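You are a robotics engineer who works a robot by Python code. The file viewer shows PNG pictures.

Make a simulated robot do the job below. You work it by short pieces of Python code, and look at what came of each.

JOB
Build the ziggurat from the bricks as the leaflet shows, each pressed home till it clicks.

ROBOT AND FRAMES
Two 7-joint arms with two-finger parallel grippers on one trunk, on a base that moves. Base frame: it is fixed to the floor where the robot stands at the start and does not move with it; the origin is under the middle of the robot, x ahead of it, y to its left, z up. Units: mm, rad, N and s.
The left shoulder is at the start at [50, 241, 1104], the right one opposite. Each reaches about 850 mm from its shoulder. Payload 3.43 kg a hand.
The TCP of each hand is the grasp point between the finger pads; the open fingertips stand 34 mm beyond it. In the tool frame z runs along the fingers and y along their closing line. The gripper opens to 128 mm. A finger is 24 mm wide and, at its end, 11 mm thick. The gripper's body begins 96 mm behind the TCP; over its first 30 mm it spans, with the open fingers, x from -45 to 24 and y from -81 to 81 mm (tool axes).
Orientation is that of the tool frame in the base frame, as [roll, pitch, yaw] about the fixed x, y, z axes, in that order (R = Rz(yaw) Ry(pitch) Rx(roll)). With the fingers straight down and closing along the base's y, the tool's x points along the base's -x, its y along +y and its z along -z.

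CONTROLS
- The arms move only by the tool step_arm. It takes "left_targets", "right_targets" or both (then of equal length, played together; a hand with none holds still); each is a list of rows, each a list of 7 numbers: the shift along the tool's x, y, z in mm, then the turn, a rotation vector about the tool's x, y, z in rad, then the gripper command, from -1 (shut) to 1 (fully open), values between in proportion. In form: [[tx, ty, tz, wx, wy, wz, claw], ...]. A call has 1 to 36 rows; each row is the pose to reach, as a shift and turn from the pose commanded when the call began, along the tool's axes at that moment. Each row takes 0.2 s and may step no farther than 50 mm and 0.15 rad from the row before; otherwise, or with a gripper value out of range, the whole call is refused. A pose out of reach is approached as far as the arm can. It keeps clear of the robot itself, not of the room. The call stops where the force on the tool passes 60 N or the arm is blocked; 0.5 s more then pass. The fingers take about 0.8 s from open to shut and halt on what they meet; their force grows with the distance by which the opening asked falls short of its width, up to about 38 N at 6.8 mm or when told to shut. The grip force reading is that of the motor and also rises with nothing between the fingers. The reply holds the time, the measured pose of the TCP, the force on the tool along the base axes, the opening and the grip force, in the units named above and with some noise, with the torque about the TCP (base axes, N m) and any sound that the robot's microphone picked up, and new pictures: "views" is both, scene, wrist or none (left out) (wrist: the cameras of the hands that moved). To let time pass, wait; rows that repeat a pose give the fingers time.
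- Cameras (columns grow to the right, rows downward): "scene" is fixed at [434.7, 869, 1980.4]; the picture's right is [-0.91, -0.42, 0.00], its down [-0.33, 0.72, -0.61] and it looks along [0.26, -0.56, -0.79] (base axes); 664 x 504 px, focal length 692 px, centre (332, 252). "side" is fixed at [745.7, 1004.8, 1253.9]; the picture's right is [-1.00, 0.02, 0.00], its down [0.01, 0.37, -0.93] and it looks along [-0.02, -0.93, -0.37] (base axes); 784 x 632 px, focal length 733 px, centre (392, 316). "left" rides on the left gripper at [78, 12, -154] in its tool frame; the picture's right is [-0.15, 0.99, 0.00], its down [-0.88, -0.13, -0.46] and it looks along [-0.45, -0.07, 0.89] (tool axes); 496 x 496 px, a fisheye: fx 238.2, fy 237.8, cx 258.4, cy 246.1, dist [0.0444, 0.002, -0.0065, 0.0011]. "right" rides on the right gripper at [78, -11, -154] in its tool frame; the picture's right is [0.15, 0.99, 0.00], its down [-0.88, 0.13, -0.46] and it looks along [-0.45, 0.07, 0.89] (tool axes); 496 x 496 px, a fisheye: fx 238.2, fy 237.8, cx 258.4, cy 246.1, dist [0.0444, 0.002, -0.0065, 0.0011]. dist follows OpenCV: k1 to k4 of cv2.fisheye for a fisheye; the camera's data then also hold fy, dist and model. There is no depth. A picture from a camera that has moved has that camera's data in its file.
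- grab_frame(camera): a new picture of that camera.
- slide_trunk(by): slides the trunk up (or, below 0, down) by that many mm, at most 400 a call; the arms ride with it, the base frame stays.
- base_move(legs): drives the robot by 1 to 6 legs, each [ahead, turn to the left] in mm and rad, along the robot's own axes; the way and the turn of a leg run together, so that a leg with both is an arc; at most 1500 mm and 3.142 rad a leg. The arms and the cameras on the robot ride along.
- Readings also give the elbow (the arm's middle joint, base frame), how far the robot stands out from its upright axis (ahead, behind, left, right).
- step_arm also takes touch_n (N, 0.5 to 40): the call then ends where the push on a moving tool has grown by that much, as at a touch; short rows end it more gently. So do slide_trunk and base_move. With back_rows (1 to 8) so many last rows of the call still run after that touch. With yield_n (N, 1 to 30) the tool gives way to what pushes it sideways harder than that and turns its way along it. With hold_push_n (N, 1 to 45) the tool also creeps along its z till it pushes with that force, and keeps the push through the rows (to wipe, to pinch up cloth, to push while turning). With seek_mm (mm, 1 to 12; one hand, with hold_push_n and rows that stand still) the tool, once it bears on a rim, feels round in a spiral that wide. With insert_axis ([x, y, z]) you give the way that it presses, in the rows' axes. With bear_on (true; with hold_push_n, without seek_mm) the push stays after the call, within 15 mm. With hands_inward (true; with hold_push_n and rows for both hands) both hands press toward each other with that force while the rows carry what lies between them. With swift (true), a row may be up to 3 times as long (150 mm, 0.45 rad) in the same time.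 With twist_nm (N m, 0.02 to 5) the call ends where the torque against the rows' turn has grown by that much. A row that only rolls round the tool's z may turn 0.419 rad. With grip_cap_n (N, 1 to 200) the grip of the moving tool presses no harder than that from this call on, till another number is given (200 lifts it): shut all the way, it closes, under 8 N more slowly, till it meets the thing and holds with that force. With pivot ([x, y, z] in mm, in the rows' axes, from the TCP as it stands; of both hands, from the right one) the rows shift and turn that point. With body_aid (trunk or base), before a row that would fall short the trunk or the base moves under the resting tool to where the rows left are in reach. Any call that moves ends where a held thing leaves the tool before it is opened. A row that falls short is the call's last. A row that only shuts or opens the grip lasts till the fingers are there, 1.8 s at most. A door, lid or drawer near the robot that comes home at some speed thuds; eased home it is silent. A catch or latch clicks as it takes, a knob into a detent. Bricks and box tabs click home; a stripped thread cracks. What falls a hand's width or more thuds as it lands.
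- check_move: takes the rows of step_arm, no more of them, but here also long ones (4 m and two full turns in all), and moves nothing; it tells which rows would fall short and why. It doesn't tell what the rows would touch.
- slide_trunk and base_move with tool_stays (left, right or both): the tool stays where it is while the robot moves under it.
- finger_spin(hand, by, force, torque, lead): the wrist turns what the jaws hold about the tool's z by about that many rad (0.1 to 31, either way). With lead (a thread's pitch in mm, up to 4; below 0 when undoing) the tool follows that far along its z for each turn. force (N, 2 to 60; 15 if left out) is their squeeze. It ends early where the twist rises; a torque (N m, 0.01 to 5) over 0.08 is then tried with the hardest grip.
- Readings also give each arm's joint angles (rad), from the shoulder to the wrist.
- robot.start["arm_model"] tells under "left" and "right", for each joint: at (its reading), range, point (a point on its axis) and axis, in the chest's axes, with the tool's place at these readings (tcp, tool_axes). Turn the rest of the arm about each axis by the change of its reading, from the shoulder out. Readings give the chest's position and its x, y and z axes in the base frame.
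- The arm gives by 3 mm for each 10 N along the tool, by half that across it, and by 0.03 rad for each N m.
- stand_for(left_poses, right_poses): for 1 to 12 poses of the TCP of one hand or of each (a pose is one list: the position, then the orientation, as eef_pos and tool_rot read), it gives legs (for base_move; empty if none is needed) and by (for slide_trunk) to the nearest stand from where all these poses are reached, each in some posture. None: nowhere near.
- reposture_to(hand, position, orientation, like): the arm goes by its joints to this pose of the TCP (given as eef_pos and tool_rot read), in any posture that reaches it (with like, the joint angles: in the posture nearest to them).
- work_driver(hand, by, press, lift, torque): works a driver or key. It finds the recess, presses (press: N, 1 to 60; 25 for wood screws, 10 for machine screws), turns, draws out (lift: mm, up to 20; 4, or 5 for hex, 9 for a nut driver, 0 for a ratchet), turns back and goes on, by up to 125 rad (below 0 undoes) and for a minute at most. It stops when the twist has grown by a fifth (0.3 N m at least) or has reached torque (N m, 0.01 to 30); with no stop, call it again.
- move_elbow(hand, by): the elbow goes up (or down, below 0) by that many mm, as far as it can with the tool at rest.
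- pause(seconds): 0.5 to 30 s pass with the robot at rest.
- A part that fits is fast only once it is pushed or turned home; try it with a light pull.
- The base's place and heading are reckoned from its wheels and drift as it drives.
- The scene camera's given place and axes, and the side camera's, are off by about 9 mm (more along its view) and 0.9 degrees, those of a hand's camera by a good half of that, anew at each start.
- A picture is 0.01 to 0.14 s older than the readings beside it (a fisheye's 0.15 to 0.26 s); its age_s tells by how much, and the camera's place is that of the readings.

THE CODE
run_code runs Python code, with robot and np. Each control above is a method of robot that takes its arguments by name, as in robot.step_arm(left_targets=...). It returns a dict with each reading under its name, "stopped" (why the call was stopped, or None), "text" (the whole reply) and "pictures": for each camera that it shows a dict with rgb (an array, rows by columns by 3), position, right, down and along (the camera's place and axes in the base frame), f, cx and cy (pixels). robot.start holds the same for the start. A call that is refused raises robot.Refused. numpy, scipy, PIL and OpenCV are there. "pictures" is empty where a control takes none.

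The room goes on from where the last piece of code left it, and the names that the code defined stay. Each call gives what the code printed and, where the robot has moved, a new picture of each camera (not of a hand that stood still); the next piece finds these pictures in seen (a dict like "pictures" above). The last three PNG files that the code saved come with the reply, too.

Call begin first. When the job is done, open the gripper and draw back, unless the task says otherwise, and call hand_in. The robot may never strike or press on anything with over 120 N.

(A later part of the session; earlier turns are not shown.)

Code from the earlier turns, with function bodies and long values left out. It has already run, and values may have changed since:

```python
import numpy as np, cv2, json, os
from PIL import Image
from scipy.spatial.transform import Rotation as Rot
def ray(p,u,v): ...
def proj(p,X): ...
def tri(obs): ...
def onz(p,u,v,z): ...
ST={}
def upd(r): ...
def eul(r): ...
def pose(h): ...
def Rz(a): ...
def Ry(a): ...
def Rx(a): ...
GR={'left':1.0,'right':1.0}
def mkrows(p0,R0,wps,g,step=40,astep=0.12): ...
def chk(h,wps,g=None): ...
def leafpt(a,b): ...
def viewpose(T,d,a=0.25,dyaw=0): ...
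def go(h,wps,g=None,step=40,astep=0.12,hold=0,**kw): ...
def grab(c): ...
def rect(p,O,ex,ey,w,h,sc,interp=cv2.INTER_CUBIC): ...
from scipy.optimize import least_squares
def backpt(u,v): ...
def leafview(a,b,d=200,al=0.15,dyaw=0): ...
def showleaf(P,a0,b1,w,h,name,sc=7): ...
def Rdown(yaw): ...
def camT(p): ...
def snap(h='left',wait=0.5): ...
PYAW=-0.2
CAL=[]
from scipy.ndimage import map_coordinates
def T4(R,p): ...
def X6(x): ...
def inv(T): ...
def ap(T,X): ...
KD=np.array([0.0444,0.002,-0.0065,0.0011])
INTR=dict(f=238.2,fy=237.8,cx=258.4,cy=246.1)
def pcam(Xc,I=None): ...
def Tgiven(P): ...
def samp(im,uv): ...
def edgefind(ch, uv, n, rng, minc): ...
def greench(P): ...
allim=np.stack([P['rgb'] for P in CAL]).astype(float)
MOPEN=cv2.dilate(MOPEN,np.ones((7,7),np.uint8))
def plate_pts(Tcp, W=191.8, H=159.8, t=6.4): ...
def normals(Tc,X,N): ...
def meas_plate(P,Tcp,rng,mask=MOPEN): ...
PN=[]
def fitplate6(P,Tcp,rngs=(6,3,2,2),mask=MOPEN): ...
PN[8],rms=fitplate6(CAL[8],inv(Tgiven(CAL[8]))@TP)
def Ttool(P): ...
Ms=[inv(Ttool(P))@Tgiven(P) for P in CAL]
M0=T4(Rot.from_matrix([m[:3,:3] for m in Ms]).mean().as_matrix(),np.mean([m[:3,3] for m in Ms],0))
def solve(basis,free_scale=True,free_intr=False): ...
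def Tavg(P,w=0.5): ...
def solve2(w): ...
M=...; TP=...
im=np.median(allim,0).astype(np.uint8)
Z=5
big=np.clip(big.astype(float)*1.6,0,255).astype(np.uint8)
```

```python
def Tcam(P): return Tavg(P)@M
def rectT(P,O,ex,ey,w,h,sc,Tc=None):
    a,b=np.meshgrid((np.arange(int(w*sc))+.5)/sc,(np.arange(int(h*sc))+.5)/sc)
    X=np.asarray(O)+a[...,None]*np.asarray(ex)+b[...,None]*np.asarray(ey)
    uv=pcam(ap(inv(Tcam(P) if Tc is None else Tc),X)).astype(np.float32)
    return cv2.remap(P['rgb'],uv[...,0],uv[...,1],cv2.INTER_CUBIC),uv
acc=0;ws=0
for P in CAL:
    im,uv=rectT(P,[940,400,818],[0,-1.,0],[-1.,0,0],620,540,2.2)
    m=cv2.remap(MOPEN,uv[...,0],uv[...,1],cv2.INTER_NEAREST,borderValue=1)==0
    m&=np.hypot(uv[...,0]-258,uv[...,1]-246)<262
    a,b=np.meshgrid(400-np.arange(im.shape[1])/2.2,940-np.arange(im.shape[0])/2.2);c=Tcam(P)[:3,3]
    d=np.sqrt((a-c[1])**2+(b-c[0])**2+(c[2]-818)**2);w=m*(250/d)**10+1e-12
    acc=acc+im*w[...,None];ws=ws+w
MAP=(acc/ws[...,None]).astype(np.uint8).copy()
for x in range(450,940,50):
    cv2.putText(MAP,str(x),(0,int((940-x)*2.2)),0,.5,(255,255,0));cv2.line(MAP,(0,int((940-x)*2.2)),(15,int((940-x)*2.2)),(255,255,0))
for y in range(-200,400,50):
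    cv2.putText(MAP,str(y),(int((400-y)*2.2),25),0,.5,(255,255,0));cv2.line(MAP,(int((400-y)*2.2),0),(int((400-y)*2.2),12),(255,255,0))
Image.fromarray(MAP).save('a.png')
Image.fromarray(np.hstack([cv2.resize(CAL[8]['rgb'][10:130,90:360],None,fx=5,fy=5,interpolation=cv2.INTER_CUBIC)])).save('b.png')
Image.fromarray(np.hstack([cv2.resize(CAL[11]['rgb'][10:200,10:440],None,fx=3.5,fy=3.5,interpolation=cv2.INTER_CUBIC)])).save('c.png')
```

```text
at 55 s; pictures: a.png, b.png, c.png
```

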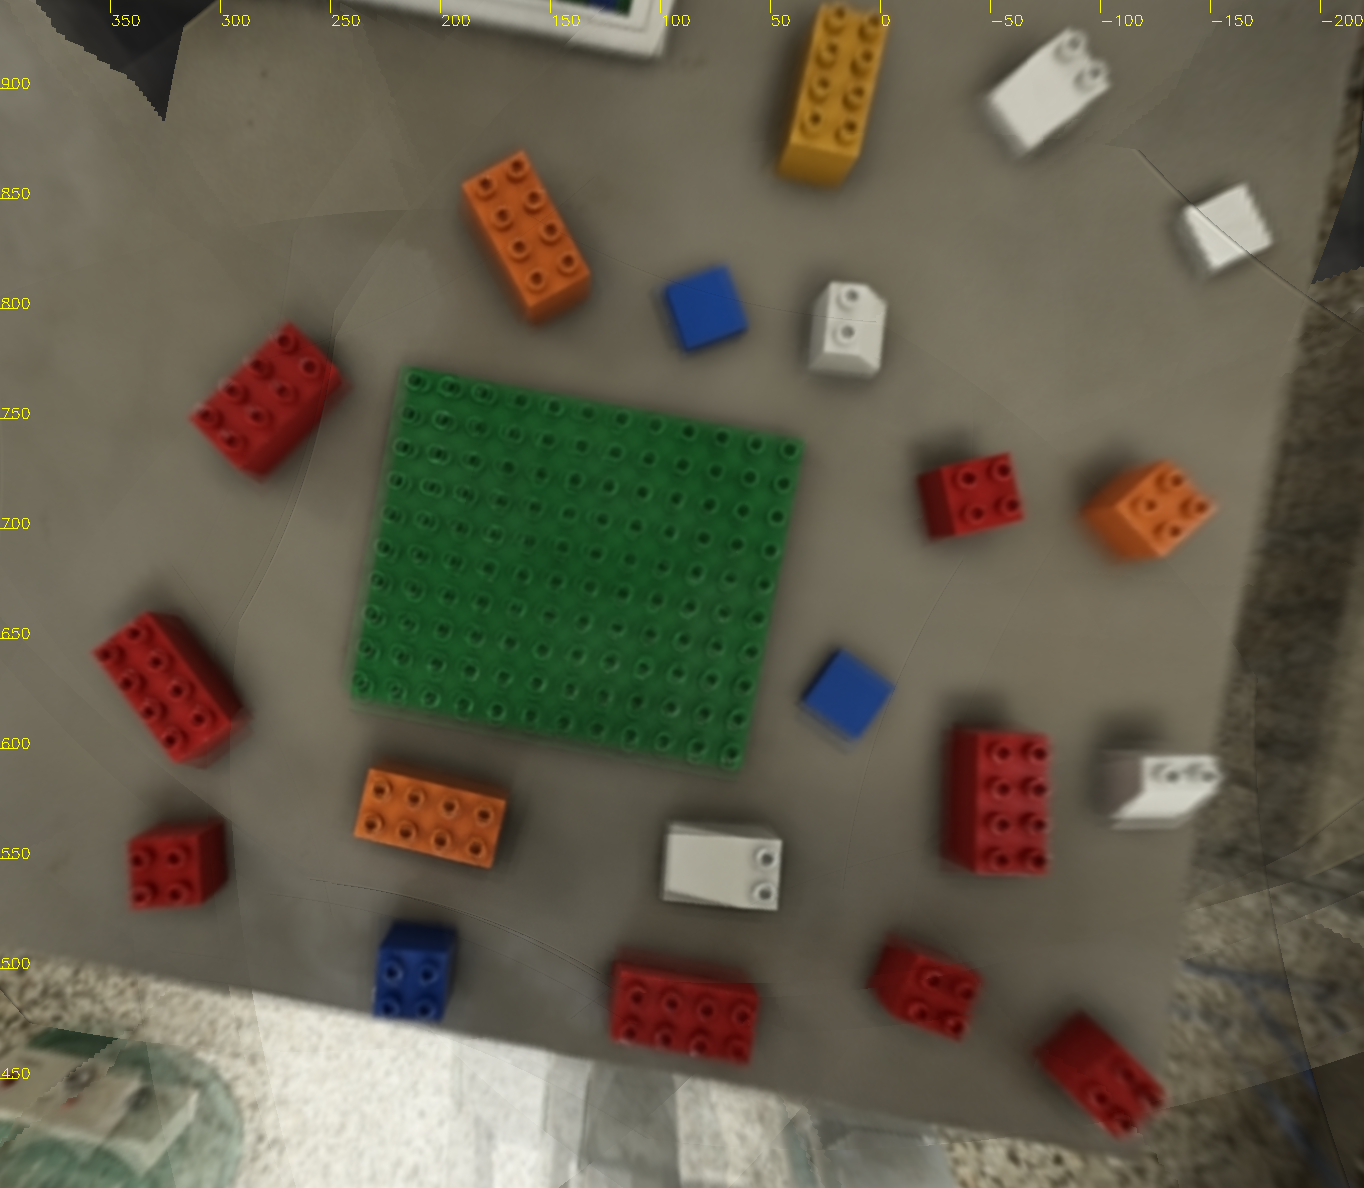

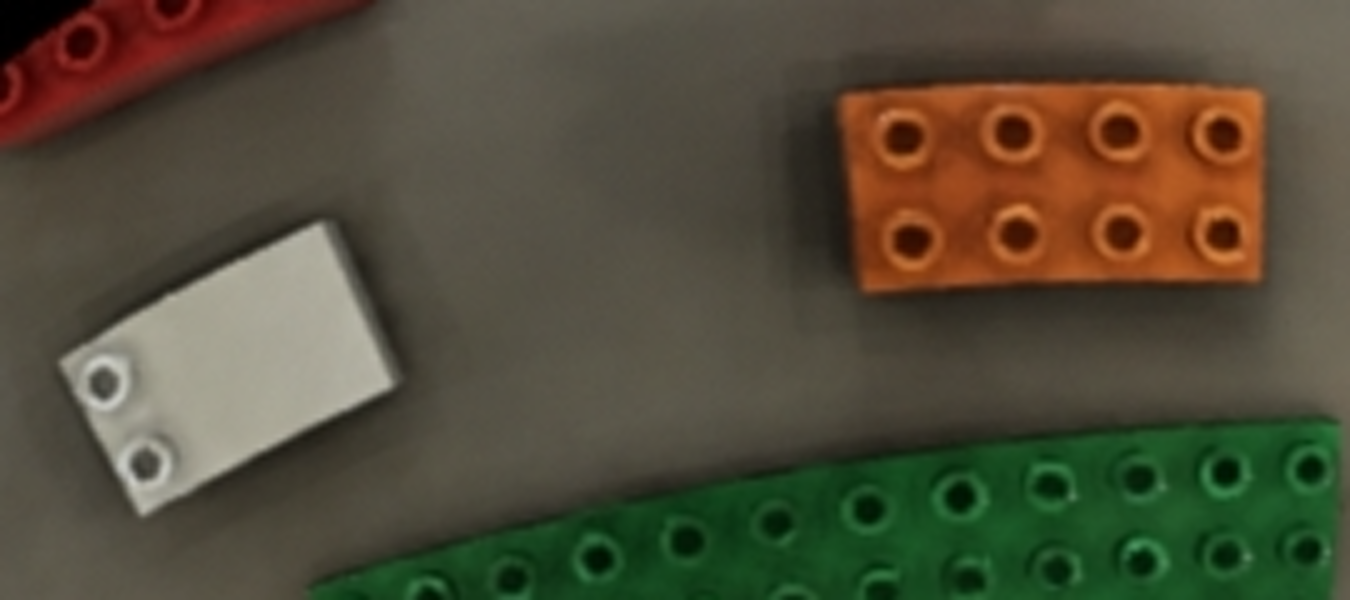

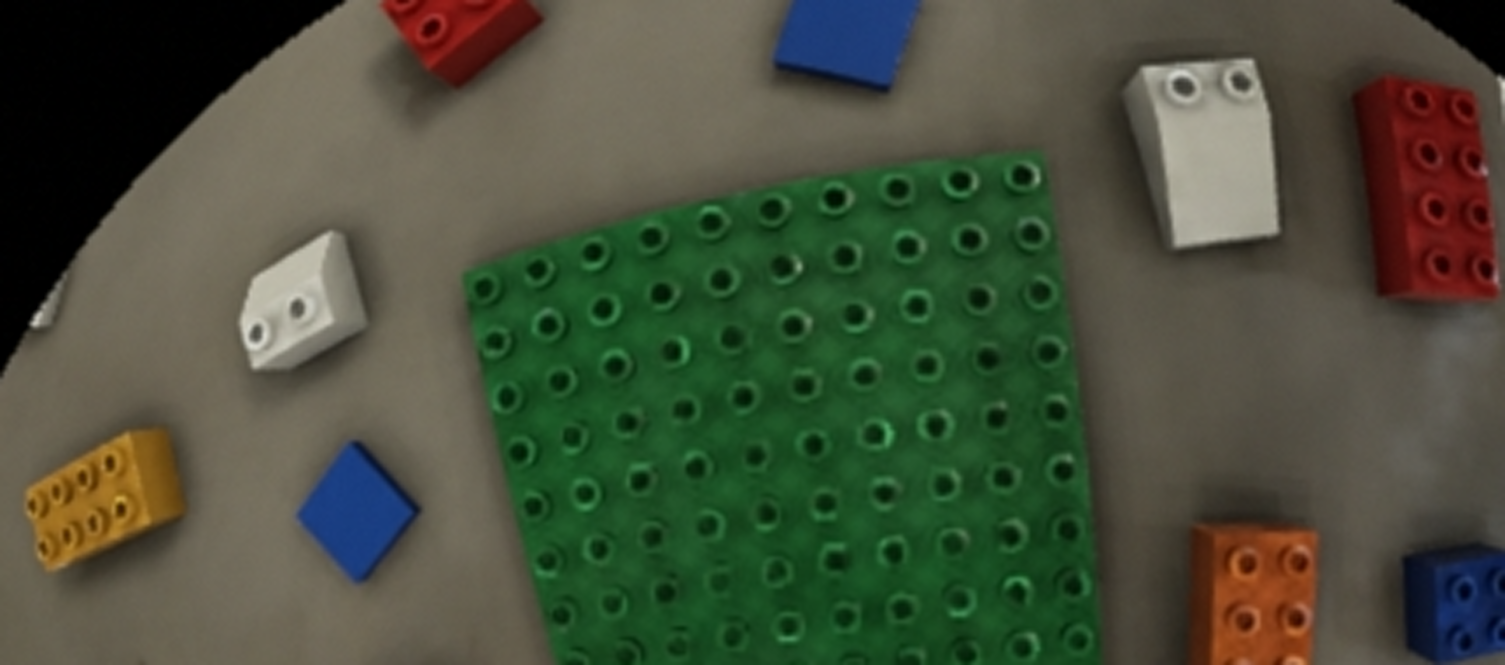

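```python
from scipy.spatial import ConvexHull
BH=19.2;TH=6.4;SH=4.5;SR=4.75
def mkshape(kind,bh=None,lip=3.4):
    bh=bh or BH
    nx,ny={'24':(4,2),'22':(2,2),'tile':(2,2),'s22':(2,2),'s23':(2,3)}[kind]
    a,b=nx*8-.1,ny*8-.1
    if kind in('24','22','tile'):
        h=TH if kind=='tile' else bh
        prof=[(-b,0),(b,0),(b,h),(-b,h)]
        studs=[] if kind=='tile' else [(16*i-8*(nx-1),16*j-8*(ny-1),h) for i in range(nx) for j in range(ny)]
    else:
        h=bh;prof=[(-b,0),(b,0),(b,h),(b-15.9,h),(-b,lip)];studs=[(x,b-7.9,h) for x in(-8,8)]
    n=len(prof);V=np.array([(sx*a,y,z) for sx in(-1,1) for y,z in prof])
    F=[list(range(n)),list(range(n,2*n))]+[[i,(i+1)%n,n+(i+1)%n,n+i] for i in range(n)]
    c=V.mean(0);Nf=[]
    for f in F:
        N=np.cross(V[f[1]]-V[f[0]],V[f[2]]-V[f[1]]);N/=np.linalg.norm(N);Nf.append(N*np.sign(N@(V[f[0]]-c)))
    E={}
    for k,f in enumerate(F):
        for i in range(len(f)): E.setdefault(tuple(sorted((f[i],f[(i+1)%len(f)]))),[]).append(k)
    return dict(V=V,F=F,N=np.array(Nf),E=E,studs=np.array(studs).reshape(-1,3),h=h,a=a,b=b,kind=kind)
SHP={k:mkshape(k) for k in('24','22','tile','s22','s23')}
def chan(P,col):
    a=P['rgb'].astype(float);r,g,b=a[...,0],a[...,1],a[...,2]
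    return {'red':r-(g+b)/2,'orange':r-b,'yellow':(r+g)/2-b,'blue':b-(r+g)/2,'white':(r+g+b)/3}[col]
_ang=np.linspace(0,2*np.pi,16,endpoint=False);CIRC=np.stack([np.cos(_ang),np.sin(_ang),0*_ang],1)
def studhulls(sh,Tc):
    return [cv2.convexHull(pcam(ap(Tc,np.r_[s+CIRC*SR,s+CIRC*SR+[0,0,SH]])).astype(np.float32)) for s in sh['studs']]
def sil(sh,Tc,ds=1.5,margin=2.0):
    c=inv(Tc)[:3,3];V=sh['V'];fr=[(c-V[f[0]])@N>0 for f,N in zip(sh['F'],sh['N'])]
    ctr=pcam(ap(Tc,V.mean(0)));Xs=[];ns=[];uvs=[]
    for (i,j),(f1,f2) in sh['E'].items():
        if fr[f1]==fr[f2]: continue
        L=np.linalg.norm(V[j]-V[i]);d=(V[j]-V[i])/L
        ua,ub=pcam(ap(Tc,V[[i,j]]));Lp=np.linalg.norm(ub-ua)
        if Lp<2*margin+1: continue
        t=np.arange(margin,Lp-margin,ds)/Lp*L;X=V[i]+t[:,None]*d
        uv=pcam(ap(Tc,X));tg=pcam(ap(Tc,X+0.3*d))-uv;tg/=np.linalg.norm(tg,axis=1)[:,None]
        n=np.stack([tg[:,1],-tg[:,0]],1);n*=np.sign(((uv-ctr)*n).sum(1))[:,None]
        Xs.append(X);ns.append(n);uvs.append(uv)
    if not Xs: return np.zeros((0,3)),np.zeros((0,2)),np.zeros((0,2))
    X,n,uv=np.concatenate(Xs),np.concatenate(ns),np.concatenate(uvs)
    ok=np.ones(len(X),bool)
    for hl in studhulls(sh,Tc):
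        ok&=np.array([cv2.pointPolygonTest(hl,(float(u),float(v)),True)<-0.8 for u,v in uv+0.5*n])
    return X[ok],uv[ok],n[ok]
def meas_brick(P,sh,col,Tc,rng,mask):
    X,uv,n=sil(sh,Tc)
    ok=(uv[:,0]>6)&(uv[:,0]<489)&(uv[:,1]>6)&(uv[:,1]<489)&(np.hypot(uv[:,0]-258,uv[:,1]-246)<258)
    X,uv,n=X[ok],uv[ok],n[ok]
    if len(X)==0: return X,uv,n
    d=edgefind(chan(P,col),uv,n,rng,15);e=uv+n*np.nan_to_num(d)[:,None]
    ok=~np.isnan(d)&(mask[np.clip(e[:,1].round().astype(int),0,495),np.clip(e[:,0].round().astype(int),0,495)]==0)
    return X[ok],e[ok],n[ok]
ZT=798.5
B={'r24a':('24','red',575.5,-60,0),'r24b':('24','red',480,89,-1.723),'r24c':('24','red',762,283,-.796),'r24d':('24','red',627,329,.608),
'r22a':('22','red',717,-45,-1.4),'r22b':('22','red',445,-105,.84),'r22c':('22','red',487,-26,-1.89),'r22d':('22','red',544.5,325,-1.53),
'o22':('22','orange',708,-129,-.8),'o24a':('24','orange',837,161,.49),'o24b':('24','orange',568,204.5,-1.786),'yellow':('24','yellow',906,18,-.18),'b22':('22','blue',492,214,-.1),
'btileA':('tile','blue',807,76,-1.23),'btileB':('tile','blue',623,10,.915),'wtile':('tile','white',845,-170,-1.15),
'w23':('s23','white',545.5,72,-3.21),'wsB':('s22','white',795,8,-.11),'wsC':('s22','white',579,-135,-1.571),'wsA':('s22','white',903,-83,-2.51)}
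B={k:dict(kind=v[0],col=v[1],x=v[2],y=v[3],yaw=v[4],z=ZT) for k,v in B.items()}
def TB(b): return T4(Rz(b['yaw']),[b['x'],b['y'],b['z']])
def fitbrick(b,views,rngs=(6,3,2,2),freez=False,masks=None,Tcs=None):
    sh=SHP[b['kind']];b=dict(b)
    Tis=[inv(Tcam(P)) for P in views] if Tcs is None else [inv(T) for T in Tcs]
    for rng in rngs:
        ms=[meas_brick(P,sh,b['col'],Ti@TB(b),rng,MOPEN if masks is None else masks[i]) for i,(P,Ti) in enumerate(zip(views,Tis))]
        def f(x):
            T=T4(Rz(b['yaw']+x[2]),[b['x']+x[0],b['y']+x[1],b['z']+x[4]*freez])
            return np.concatenate([((pcam(ap(Ti@T,X))-e)*n).sum(1)+x[3] for Ti,(X,e,n) in zip(Tis,ms) if len(X)]+[[x[3]*3,x[4]*.01]])
        o=least_squares(f,np.zeros(5),loss='cauchy',f_scale=0.6,x_scale=[1,1,.03,.2,1]);x=o.x
        b['x']+=x[0];b['y']+=x[1];b['yaw']+=x[2];b['z']+=x[4]*freez
    b['rms']=float(np.sqrt(np.mean(o.fun**2)));b['n']=len(o.fun);b['bias']=x[3]
    return b
for k in B:
    b=fitbrick(B[k],CAL);b2=fitbrick(b,CAL,rngs=(2,2),freez=True);B[k]=b
    print(k,*[round(float(b[q]),3) for q in('x','y','yaw','rms','n','bias')],'freez',round(b2['z'],2),round(b2['rms'],3))
```

```text
r24a 573.73 -60.884 -0.019 0.583 667.0 -0.388 freez 799.55 0.568
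r24b 476.577 88.094 -1.756 0.495 828.0 -0.335 freez 799.17 0.489
r24c 760.895 280.79 -0.797 0.521 871.0 -0.25 freez 798.9 0.52
r24d 627.456 327.612 0.641 0.546 892.0 -0.399 freez 799.53 0.532
r22a 715.694 -47.507 -1.349 0.394 592.0 -0.219 freez 800.12 0.363
r22b 443.026 -109.103 0.787 0.469 113.0 -0.151 freez 798.87 0.466
r22c 485.545 -27.058 -1.941 0.615 252.0 -0.424 freez 795.09 0.651
r22d 542.724 326.201 -1.5 0.5 273.0 -0.358 freez 795.21 0.448
o22 709.038 -130.351 -0.82 0.433 329.0 -0.201 freez 798.53 0.433
o24a 836.765 160.536 0.5 0.438 1023.0 -0.252 freez 798.25 0.439
o24b 567.652 204.668 -1.804 0.577 1509.0 -0.182 freez 799.5 0.554
yellow 903.574 17.457 -0.225 0.576 448.0 -0.396 freez 799.53 0.558
b22 492.225 214.007 -0.09 0.68 517.0 -0.498 freez 800.09 0.65
btileA 808.514 75.048 -1.229 0.526 651.0 -0.549 freez 801.27 0.427
btileB 621.987 5.734 0.946 0.477 740.0 -0.475 freez 800.16 0.44
wtile 850.117 -177.028 -1.094 1.042 38.0 -1.296 freez 794.93 1.029
w23 542.765 68.787 -3.164 0.882 988.0 -0.287 freez 800.56 0.803
wsB 794.917 6.544 -0.078 0.656 556.0 0.148 freez 800.35 0.594
wsC 579.407 -140.809 -1.595 1.121 216.0 -0.16 freez 803.07 1.1
wsA 910.32 -88.131 -2.518 1.059 138.0 -0.114 freez 806.16 0.827
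at 55 s; pictures: none, as the robot has not moved
```

```python
def gw(w): return float(np.clip(w/64-1,-1,1))
PYAW=TP_yaw=-1.7542+np.pi/2
R=Rdown(PYAW)
r=go('left',[(np.array([688,283,900.]),R)],g=-1,hold=4)
r=go('left',[(np.array([688,283,845.]),R)],hold=1)
Pc=snap();print(Pc['tp'],Tavg(Pc)[:3,3],Pc['w'])
r=go('left',[(np.array([688,283,826.]),R)],step=1,touch_n=2)
print(r['text'])
Pc2=snap();print(Pc2['tp'],Tavg(Pc2)[:3,3],ST['left_mean force'])
big=cv2.resize(Pc['rgb'][150:340,170:370],None,fx=5,fy=5,interpolation=cv2.INTER_CUBIC)
big=np.clip(big.astype(float)*1.6,0,255).astype(np.uint8)
for pts in ([[12,0,-40],[12,0,34]],[[12,-11,34],[12,11,34]]):
    uv=(pcam(ap(inv(M),np.linspace(*np.array(pts,float),20)))-[170,150]+.5)*5
    cv2.polylines(big,[uv.round().astype(np.int32)],False,(255,255,0),1)
Image.fromarray(big).save('a.png')
```

```text
[688.7 283.6 845.9] [688.86 284.25 846.48] 0.0
STOPPED stopped in row 14 (left hand): the force on the tool changed by as much as was asked; the commanded pose now lies on the row's line, as far along as the tool got
t: 62.0
left_eef_pos: [686.6, 285.1, 834.1]
left_tool_rot: [3.139, -0.001, 2.959]
left_force: [-0.8, 0.3, 0.8]
left_torque: [0.01, 0.0, -0.02]
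left_gripper_width: 0.0
left_gripper_force: 29.9
left_joint angles: [1.566, 1.051, -1.641, 1.407, 1.58, -1.499, 0.375]
left_elbow: [426.3, 422.7, 1093.6]
right_eef_pos: [475.2, -265.8, 1096.6]
right_tool_rot: [3.141, 0.0, 2.942]
right_force: [0.2, 1.0, 0.9]
right_torque: [0.0, 0.0, 0.0]
right_gripper_width: 128.0
right_gripper_force: 0.1
right_joint angles: [2.004, 0.639, -1.363, 1.682, -1.141, 1.972, -1.972]
right_elbow: [306.9, -479.9, 1209.5]
left joints allow a turn about the tool's z of: [3.316, -2.618]
trunk travel left (down, up): [-266.0, 135.0]
robot x, y, heading: [108.2, -22.4, -0.199]
stands out: [554.0, 280.0, 559.0, 477.0]
chest position: [108.3, -21.8, 1093.9]
chest axes: [[0.9802, -0.1978, 0.0], [0.1978, 0.9802, 0.0], [0.0, 0.0, 1.0]]
stopped in row 14 (left hand): the force on the tool changed by as much as was asked; the commanded pose now lies on the row's line, as far along as the tool got
[687.8 283.7 834.3] [686.86 283.52 834.46] [0.19, 0.2, 0.45]
at 62 s; pictures: scene, left, side, a.png
```

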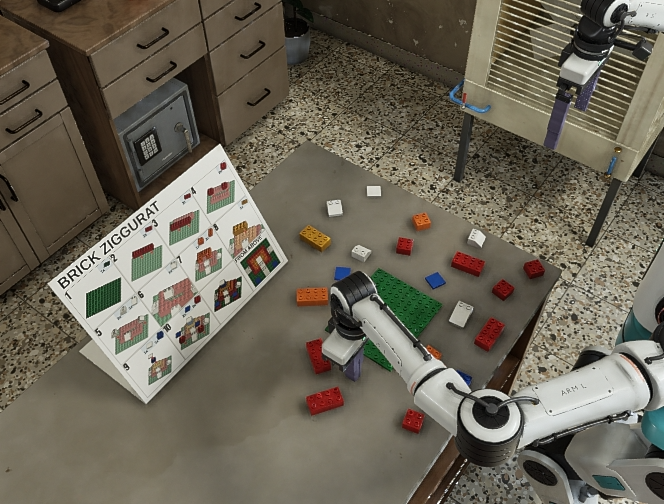

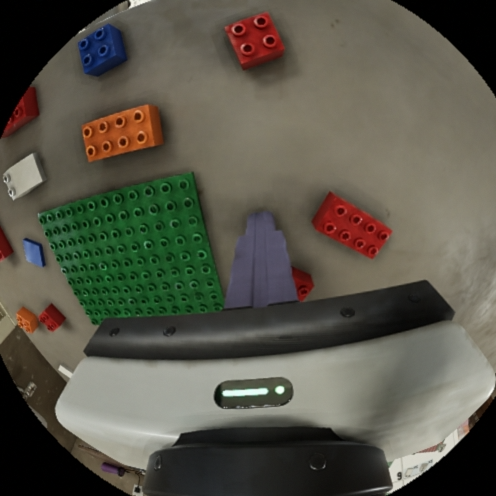

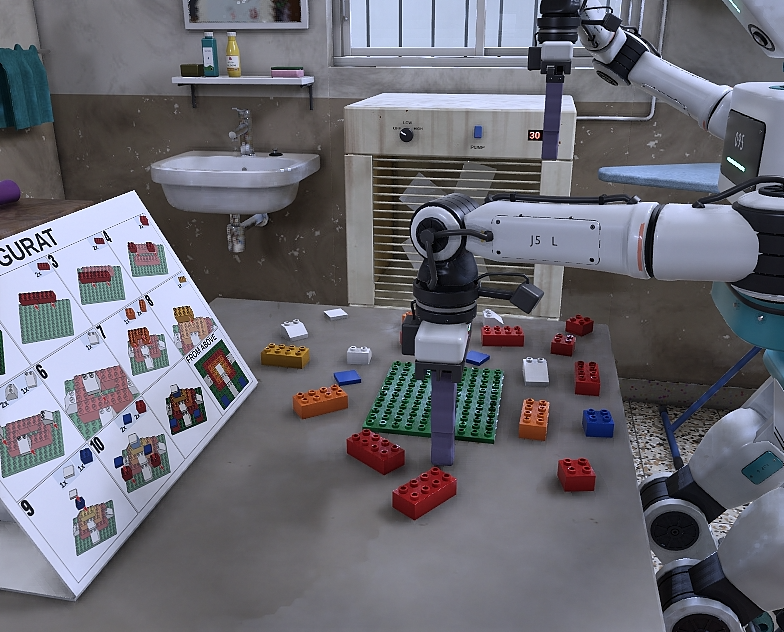

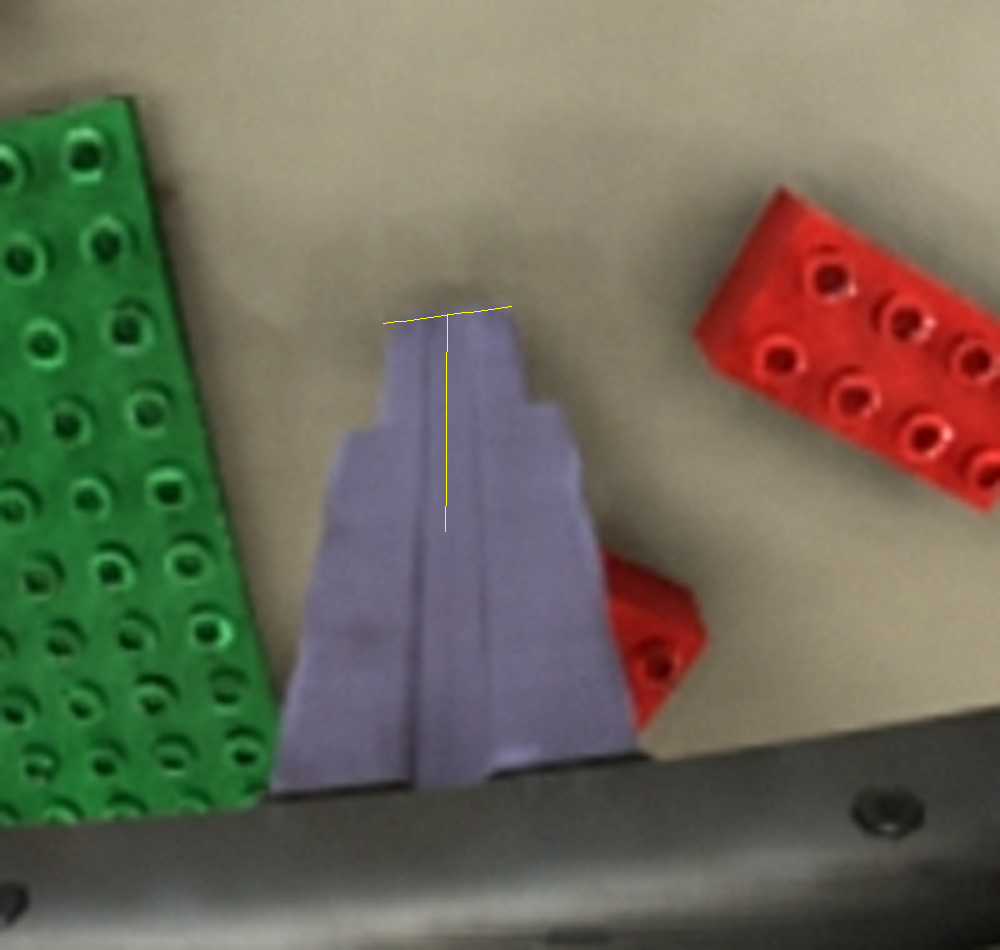

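```python
FT=35.0;ZT=799.3
for b in B.values(): b['z']=ZT
def fingermask(w,dil=5):
    m=np.zeros((496,496),np.uint8);Mi=inv(M)
    for sy in(-1,1):
        for (z0,z1,t) in((-4,35,11.5),(-50,-2,19),(-100,-48,21)):
            pts=np.array([[x,sy*y,z] for x in(-12.5,0,12.5) for y in(w/2,w/2+t) for z in np.linspace(z0,z1,4)])
            cv2.fillConvexPoly(m,cv2.convexHull(pcam(ap(Mi,pts)).round().astype(np.int32)),1)
    cv2.fillPoly(m,[np.array([(100,314),(85,330),(60,400),(0,496),(496,496),(496,340),(450,275),(430,278),(375,288),(270,305),(165,314)])],1)
    return cv2.dilate(m,np.ones((dil,dil),np.uint8))
def draw(P,items,box=None,Z=4,gain=1.3,pts=None):
    # items: (shape, T_in_camera, colour)
    if box is None:
        uv=np.concatenate([pcam(ap(T,sh['V'])) for sh,T,c in items[:1]]);c=uv.mean(0)
        box=(int(np.clip(c[0]-75,0,346)),int(np.clip(c[1]-75,0,346)),150,150)
    x0,y0,w,h=box
    big=np.clip(cv2.resize(P['rgb'][y0:y0+h,x0:x0+w],None,fx=Z,fy=Z,interpolation=cv2.INTER_CUBIC).astype(float)*gain,0,255).astype(np.uint8)
    tf=lambda X,T:((pcam(ap(T,X))-[x0,y0]+.5)*Z*16-8).round().astype(np.int32)
    for sh,T,col in items:
        c=inv(T)[:3,3];V=sh['V'];fr=[(c-V[f[0]])@N>0 for f,N in zip(sh['F'],sh['N'])]
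        for (i,j),(f1,f2) in sh['E'].items():
            if fr[f1] or fr[f2]: cv2.polylines(big,[tf(np.linspace(V[i],V[j],12),T)],False,col,1,cv2.LINE_AA,4)
        for s_ in sh['studs']: cv2.polylines(big,[tf(s_+CIRC*SR+[0,0,SH],T)],True,col,1,cv2.LINE_AA,4)
    if pts is not None:
        for u in pts: cv2.circle(big,tuple(((u-[x0,y0]+.5)*Z).astype(int).tolist()),1,(0,255,255),-1)
    return big
c=Tcam(Pc)
def pixz(P,u,v,z):
    T=Tcam(P);q=dict(P,position=T[:3,3],right=T[:3,0],down=T[:3,1],along=T[:3,2]);return onz(q,u,v,z)
s1=pixz(Pc,170+830/5,150+278/5,ZT+23);s2=pixz(Pc,170+977/5,150+360/5,ZT+23);s3=pixz(Pc,170+781/5,150+360/5,ZT+23)
print(s1,s2,s3)
d=(s2-s1)/np.linalg.norm(s2-s1);ctr=(s1+s3)/2+24*d
B['r24d'].update(x=ctr[0],y=ctr[1],yaw=np.arctan2(d[1],d[0]))
B['r24d']=fitbrick(B['r24d'],[Pc,Pc2],masks=[fingermask(0)]*2);print(B['r24d'])
r=go('left',[(np.array([688,283,920.]),Rdown(PYAW))],hold=1)
P=snap()
Image.fromarray(draw(P,[(SHP[b['kind']],inv(Tcam(P))@TB(b),(255,255,0)) for b in B.values()],box=(0,0,496,340),Z=3)).save('a.png')
```

```text
[687.25 349.75 822.3 ] [709.6 373.1 822.3] [699.   338.67 822.3 ]
{'kind': '24', 'col': 'red', 'x': np.float64(709.243510985355), 'y': np.float64(360.48918116116374), 'yaw': np.float64(0.7927838635328838), 'z': np.float64(799.3), 'rms': 0.568836164458304, 'n': 248, 'bias': np.float64(-0.4789320777074488)}
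at 64 s; pictures: scene, left, side, a.png
```

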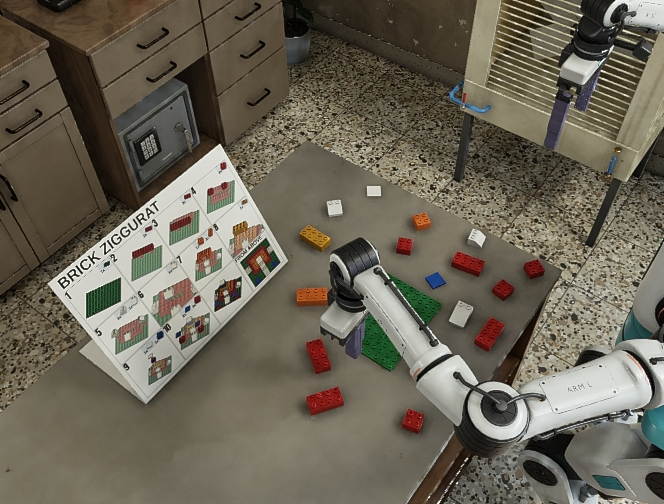

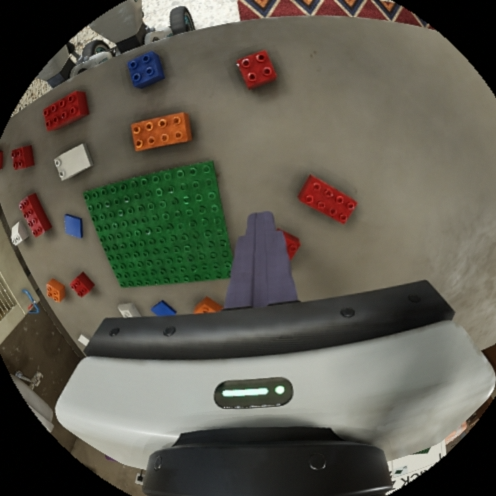

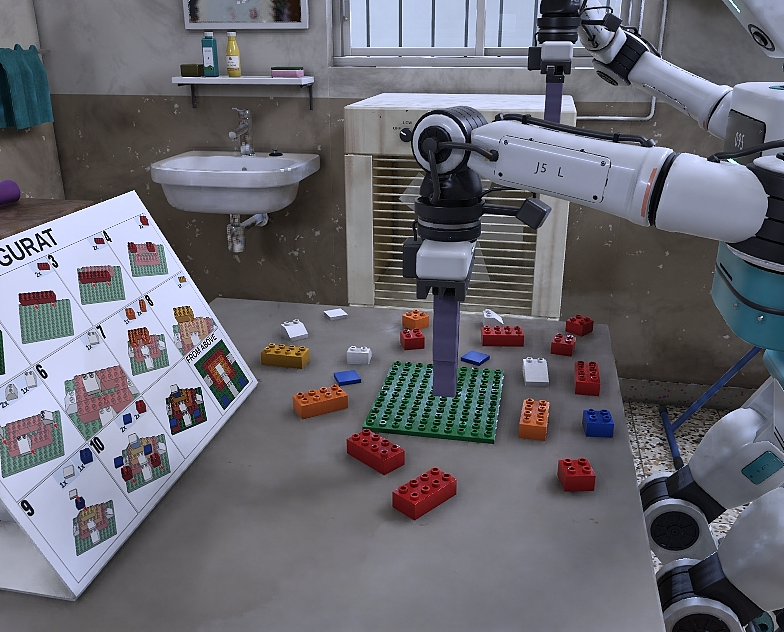

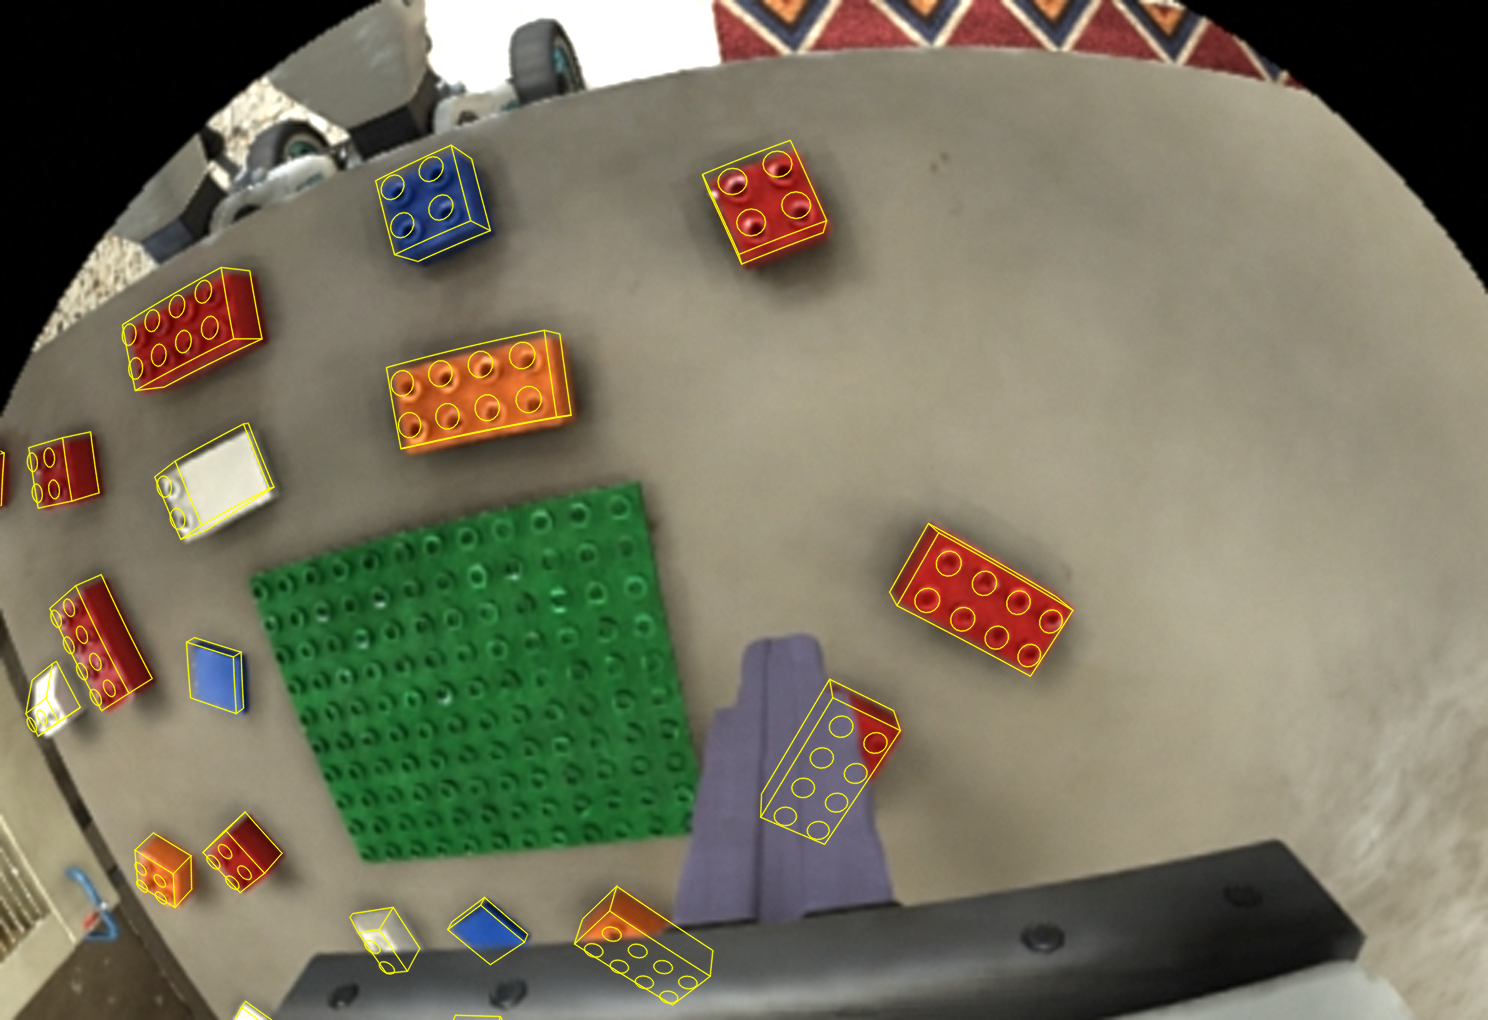

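```python
def wrap(a): return (a+np.pi)%(2*np.pi)-np.pi
def psi_of(R,lo=-3.75):
    a=np.arctan2(-R[1,0],-R[0,0]);return (a-lo)%(2*np.pi)+lo
SAFE=900
def travel(p,psi,g=None,safe=None,hold=1):
    safe=safe or SAFE;p=np.asarray(p,float)
    p0,R0=pose('left');ps0=psi_of(R0);wps=[]
    zt=max(safe,p[2])
    if p0[2]<zt-3: wps.append((np.array([p0[0],p0[1],zt]),R0));pa=wps[0][0]
    else: pa=p0
    pb=np.array([p[0],p[1],zt]);n=int(np.ceil(abs(psi-ps0)/1.5))or 1
    for i in range(1,n+1): wps.append((pa+(pb-pa)*i/n,Rdown(ps0+(psi-ps0)*i/n)))
    if zt-p[2]>1: wps.append((p,Rdown(psi)))
    if g is not None: GR['left']=g
    rows=mkrows(p0,R0,wps,GR['left'],35,0.13)
    if len(rows)+hold>36:
        k=len(wps)//2;go('left',wps[:k],step=35,astep=.13);return go('left',wps[k:],step=35,astep=.13,hold=hold)
    t=robot.check_move(left_targets=rows)['text']
    if 'every row is in reach' not in t: print('CHECK',t);raise RuntimeError('reach')
    return go('left',wps,step=35,astep=.13,hold=hold)
def rel(Ds,g=None,step=30,astep=.1,hold=0,**kw):
    # Ds: list of 4x4 poses relative to the present commanded tool pose
    if g is not None: GR['left']=g
    rows=mkrows(np.zeros(3),np.eye(3),[(D[:3,3],D[:3,:3]) for D in Ds],GR['left'],step,astep);rows+=[rows[-1]]*hold
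    r=upd(robot.step_arm(left_targets=rows,**kw));say(r);return r
def say(r):
    ex=[l for l in r['text'].split('\n') if not l.startswith(('t:','left_','right_','trunk travel','robot x','stands out','chest','left joints'))]
    if ex: print('   >>',' | '.join(ex))
def Tz(z,x=0,y=0): return T4(np.eye(3),[x,y,z])
def v6(T): return np.r_[T[:3,3],Rot.from_matrix(T[:3,:3]).as_rotvec()]
def Gnom(phi,hg,off=(0,0)):
    # tool pose in the brick frame; phi: direction of tool x in the brick frame
    return T4(Rdown(phi-np.pi),[off[0],off[1],hg+FT])
def fit6(P,sh,col,Tt,sig,rngs=(4,2,2),mask=None,bias0=-0.3):
    # Tt: prior pose of the piece in the tool frame, sig: prior sigmas in the piece's frame
    mask=fingermask(P['w']) if mask is None else mask;Mi=inv(M);x=np.zeros(7);x[6]=bias0;sig=np.array(sig,float)
    for rng in rngs:
        X,e,n=meas_brick(P,sh,col,Mi@Tt@X6(x),rng,mask)
        f=lambda x:np.r_[(((pcam(ap(Mi@Tt@X6(x),X))-e)*n).sum(1)+x[6])]
        def F(x):
            r=f(x);r=np.sign(r)*np.sqrt(2*.25*np.log1p(r*r/.5));return np.r_[r/1.0,x[:6]/sig,(x[6]-bias0)/.2]
        x=least_squares(F,x,x_scale=[1,1,1,.02,.02,.02,.2]).x
    r=f(x)
    return Tt@X6(x),dict(n=len(X),rms=round(float(np.sqrt(np.mean(r**2))),3),med=round(float(np.median(abs(r))),3),x=x.round(3).tolist()),e
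def hover(name,phi,hg,w=56,off=(0,0),up=26):
    b=B[name];T=TB(b)@Gnom(phi,hg+up,off)
    travel(T[:3,3],psi_of(T[:3,:3]),g=gw(w))
    return look(name)
def look(name,rngs=(6,3,2,2)):
    b=B[name];P=snap();sh=SHP[b['kind']]
    Tt,info,e=fit6(P,sh,b['col'],inv(Tavg(P))@TB(b),[10,10,.4,.002,.002,.3],rngs=rngs)
    print('look',name,info)
    Tw=Tavg(P)@Tt;b.update(x=Tw[0,3],y=Tw[1,3],yaw=np.arctan2(Tw[1,0],Tw[0,0]))
    Image.fromarray(draw(P,[(sh,inv(M)@Tt,(255,255,0))],pts=e,Z=5)).save('look.png')
    return P,Tt
def grasps(name,phis):
    for phi in phis: print(name,round(phi,2),'psi',round(psi_of((TB(B[name])@Gnom(phi,8))[:3,:3]),2))
grasps('r24d',[0,np.pi])
P,Tt=hover('r24d',np.pi,8)
print(ST['left_gripper_width'],v6(Tt@Gnom(np.pi,8)))
```

```text
r24d 0 psi -2.35
r24d 3.14 psi 0.79
look r24d {'n': 119, 'rms': 0.129, 'med': 0.094, 'x': [-0.153, -1.11, 0.044, -0.0, -0.0, -0.002, -0.154]}
56.1 [-0.25  0.63 26.92 -0.01 -0.01 -0.  ]
at 67 s; pictures: scene, left, side, look.png
```

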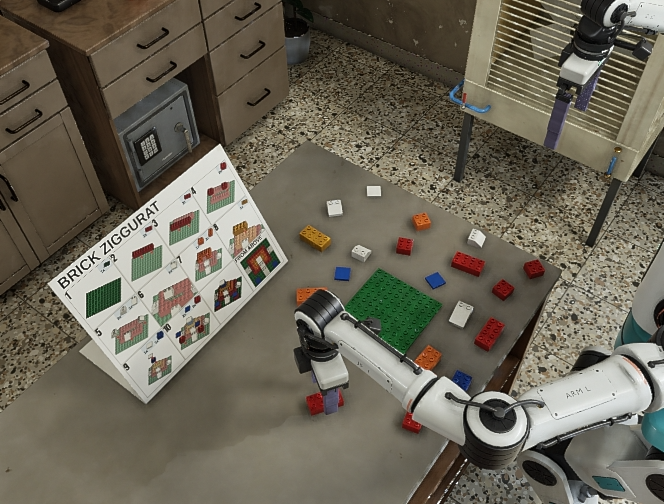

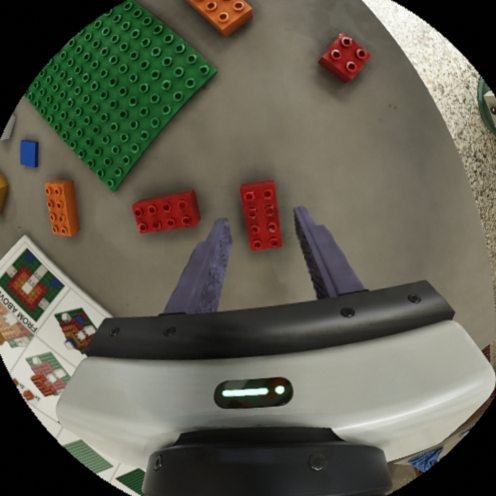

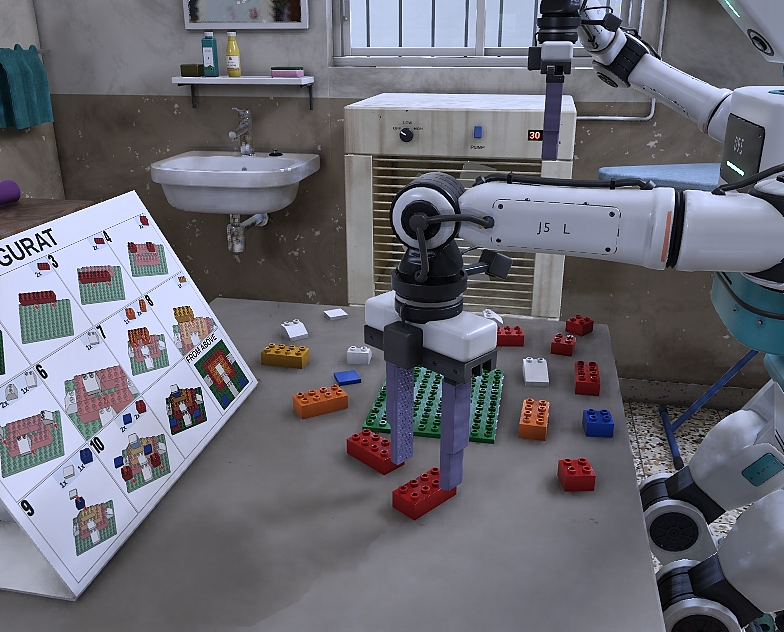

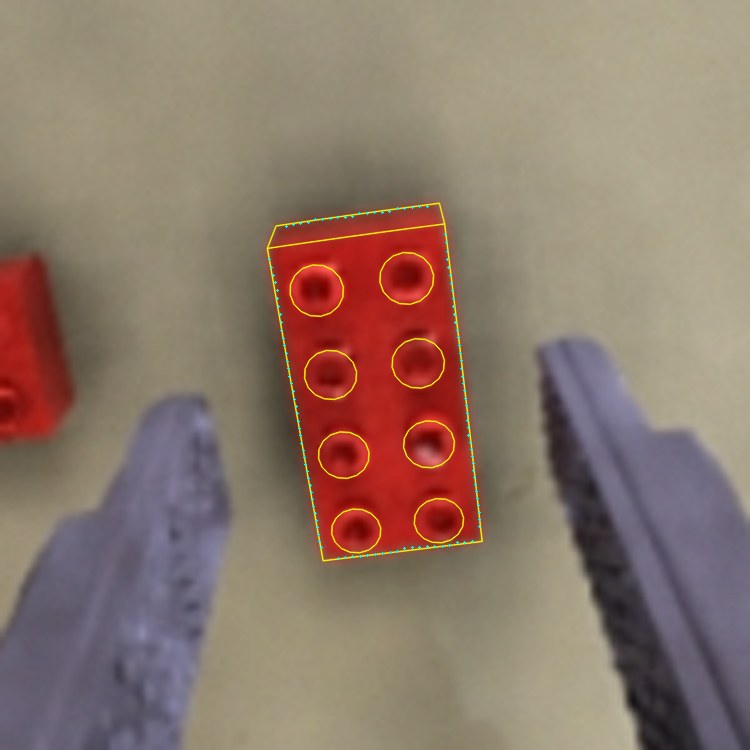

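```python
np.set_printoptions(precision=3,suppress=True,linewidth=160)
H={}
def pick(name,phi,hg,Tt,off=(0,0),lift=45,cap=None):
    b=B[name];sh=SHP[b['kind']];G=Gnom(phi,hg,off);D=Tt@G
    rel([D@Tz(-12),D],step=12,hold=1)
    P=snap(wait=0);T1,info,e=fit6(P,sh,b['col'],inv(Tavg(P))@TB(b),[3,3,.4,.002,.002,.1]);print('down',info,'err',v6(T1@G),'F',ST['left_force'])
    kw={} if cap is None else dict(grip_cap_n=cap)
    r=rel([np.eye(4)],g=-1,hold=2,**kw);print('grip',ST['left_gripper_width'],ST['left_gripper_force'],ST['left_force'])
    P=snap(wait=0);T2,info,e=fit6(P,sh,b['col'],inv(Tavg(P))@TB(b),[3,3,.4,.002,.002,.1]);print('shut',info,'err',v6(T2@G))
    rel([Tz(-10),Tz(-lift)],step=15,hold=1)
    H.update(name=name,T=T2,G=G,phi=phi,hg=hg,sh=sh,col=b['col'])
    return inhand()
def inhand(P=None,sig=[1,1,.3,.004,.004,.01],store=True):
    P=P or snap();T,info,e=fit6(P,H['sh'],H['col'],H['T'],sig)
    print('inhand',info,'off',v6(T@H['G']),'w',ST['left_gripper_width'])
    if store: H['T']=T
    Image.fromarray(draw(P,[(H['sh'],inv(M)@T,(255,255,0))],pts=e,Z=5)).save('hand.png')
    return P
P=pick('r24d',np.pi,8,Tt)
```

```text
down {'n': 139, 'rms': 0.125, 'med': 0.099, 'x': [0.08, 1.199, 0.047, -0.0, -0.0, 0.001, -0.169]} err [-0.377 -0.245 -0.831  0.001 -0.001 -0.005] F [-0.1, 0.5, 0.5]
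grip 30.5 37.6 [-0.1, -0.6, -0.5]
shut {'n': 72, 'rms': 0.127, 'med': 0.078, 'x': [0.59, 1.7, 0.068, -0.0, -0.0, 0.014, -0.209]} err [-0.178  0.76  -0.622  0.    -0.002 -0.01 ]
inhand {'n': 73, 'rms': 0.14, 'med': 0.086, 'x': [-0.118, 0.024, 0.038, 0.0, -0.0, 0.002, -0.242]} off [-0.046  0.783 -0.659  0.    -0.002 -0.011] w 30.5
at 71 s; pictures: scene, left, side, hand.png
```

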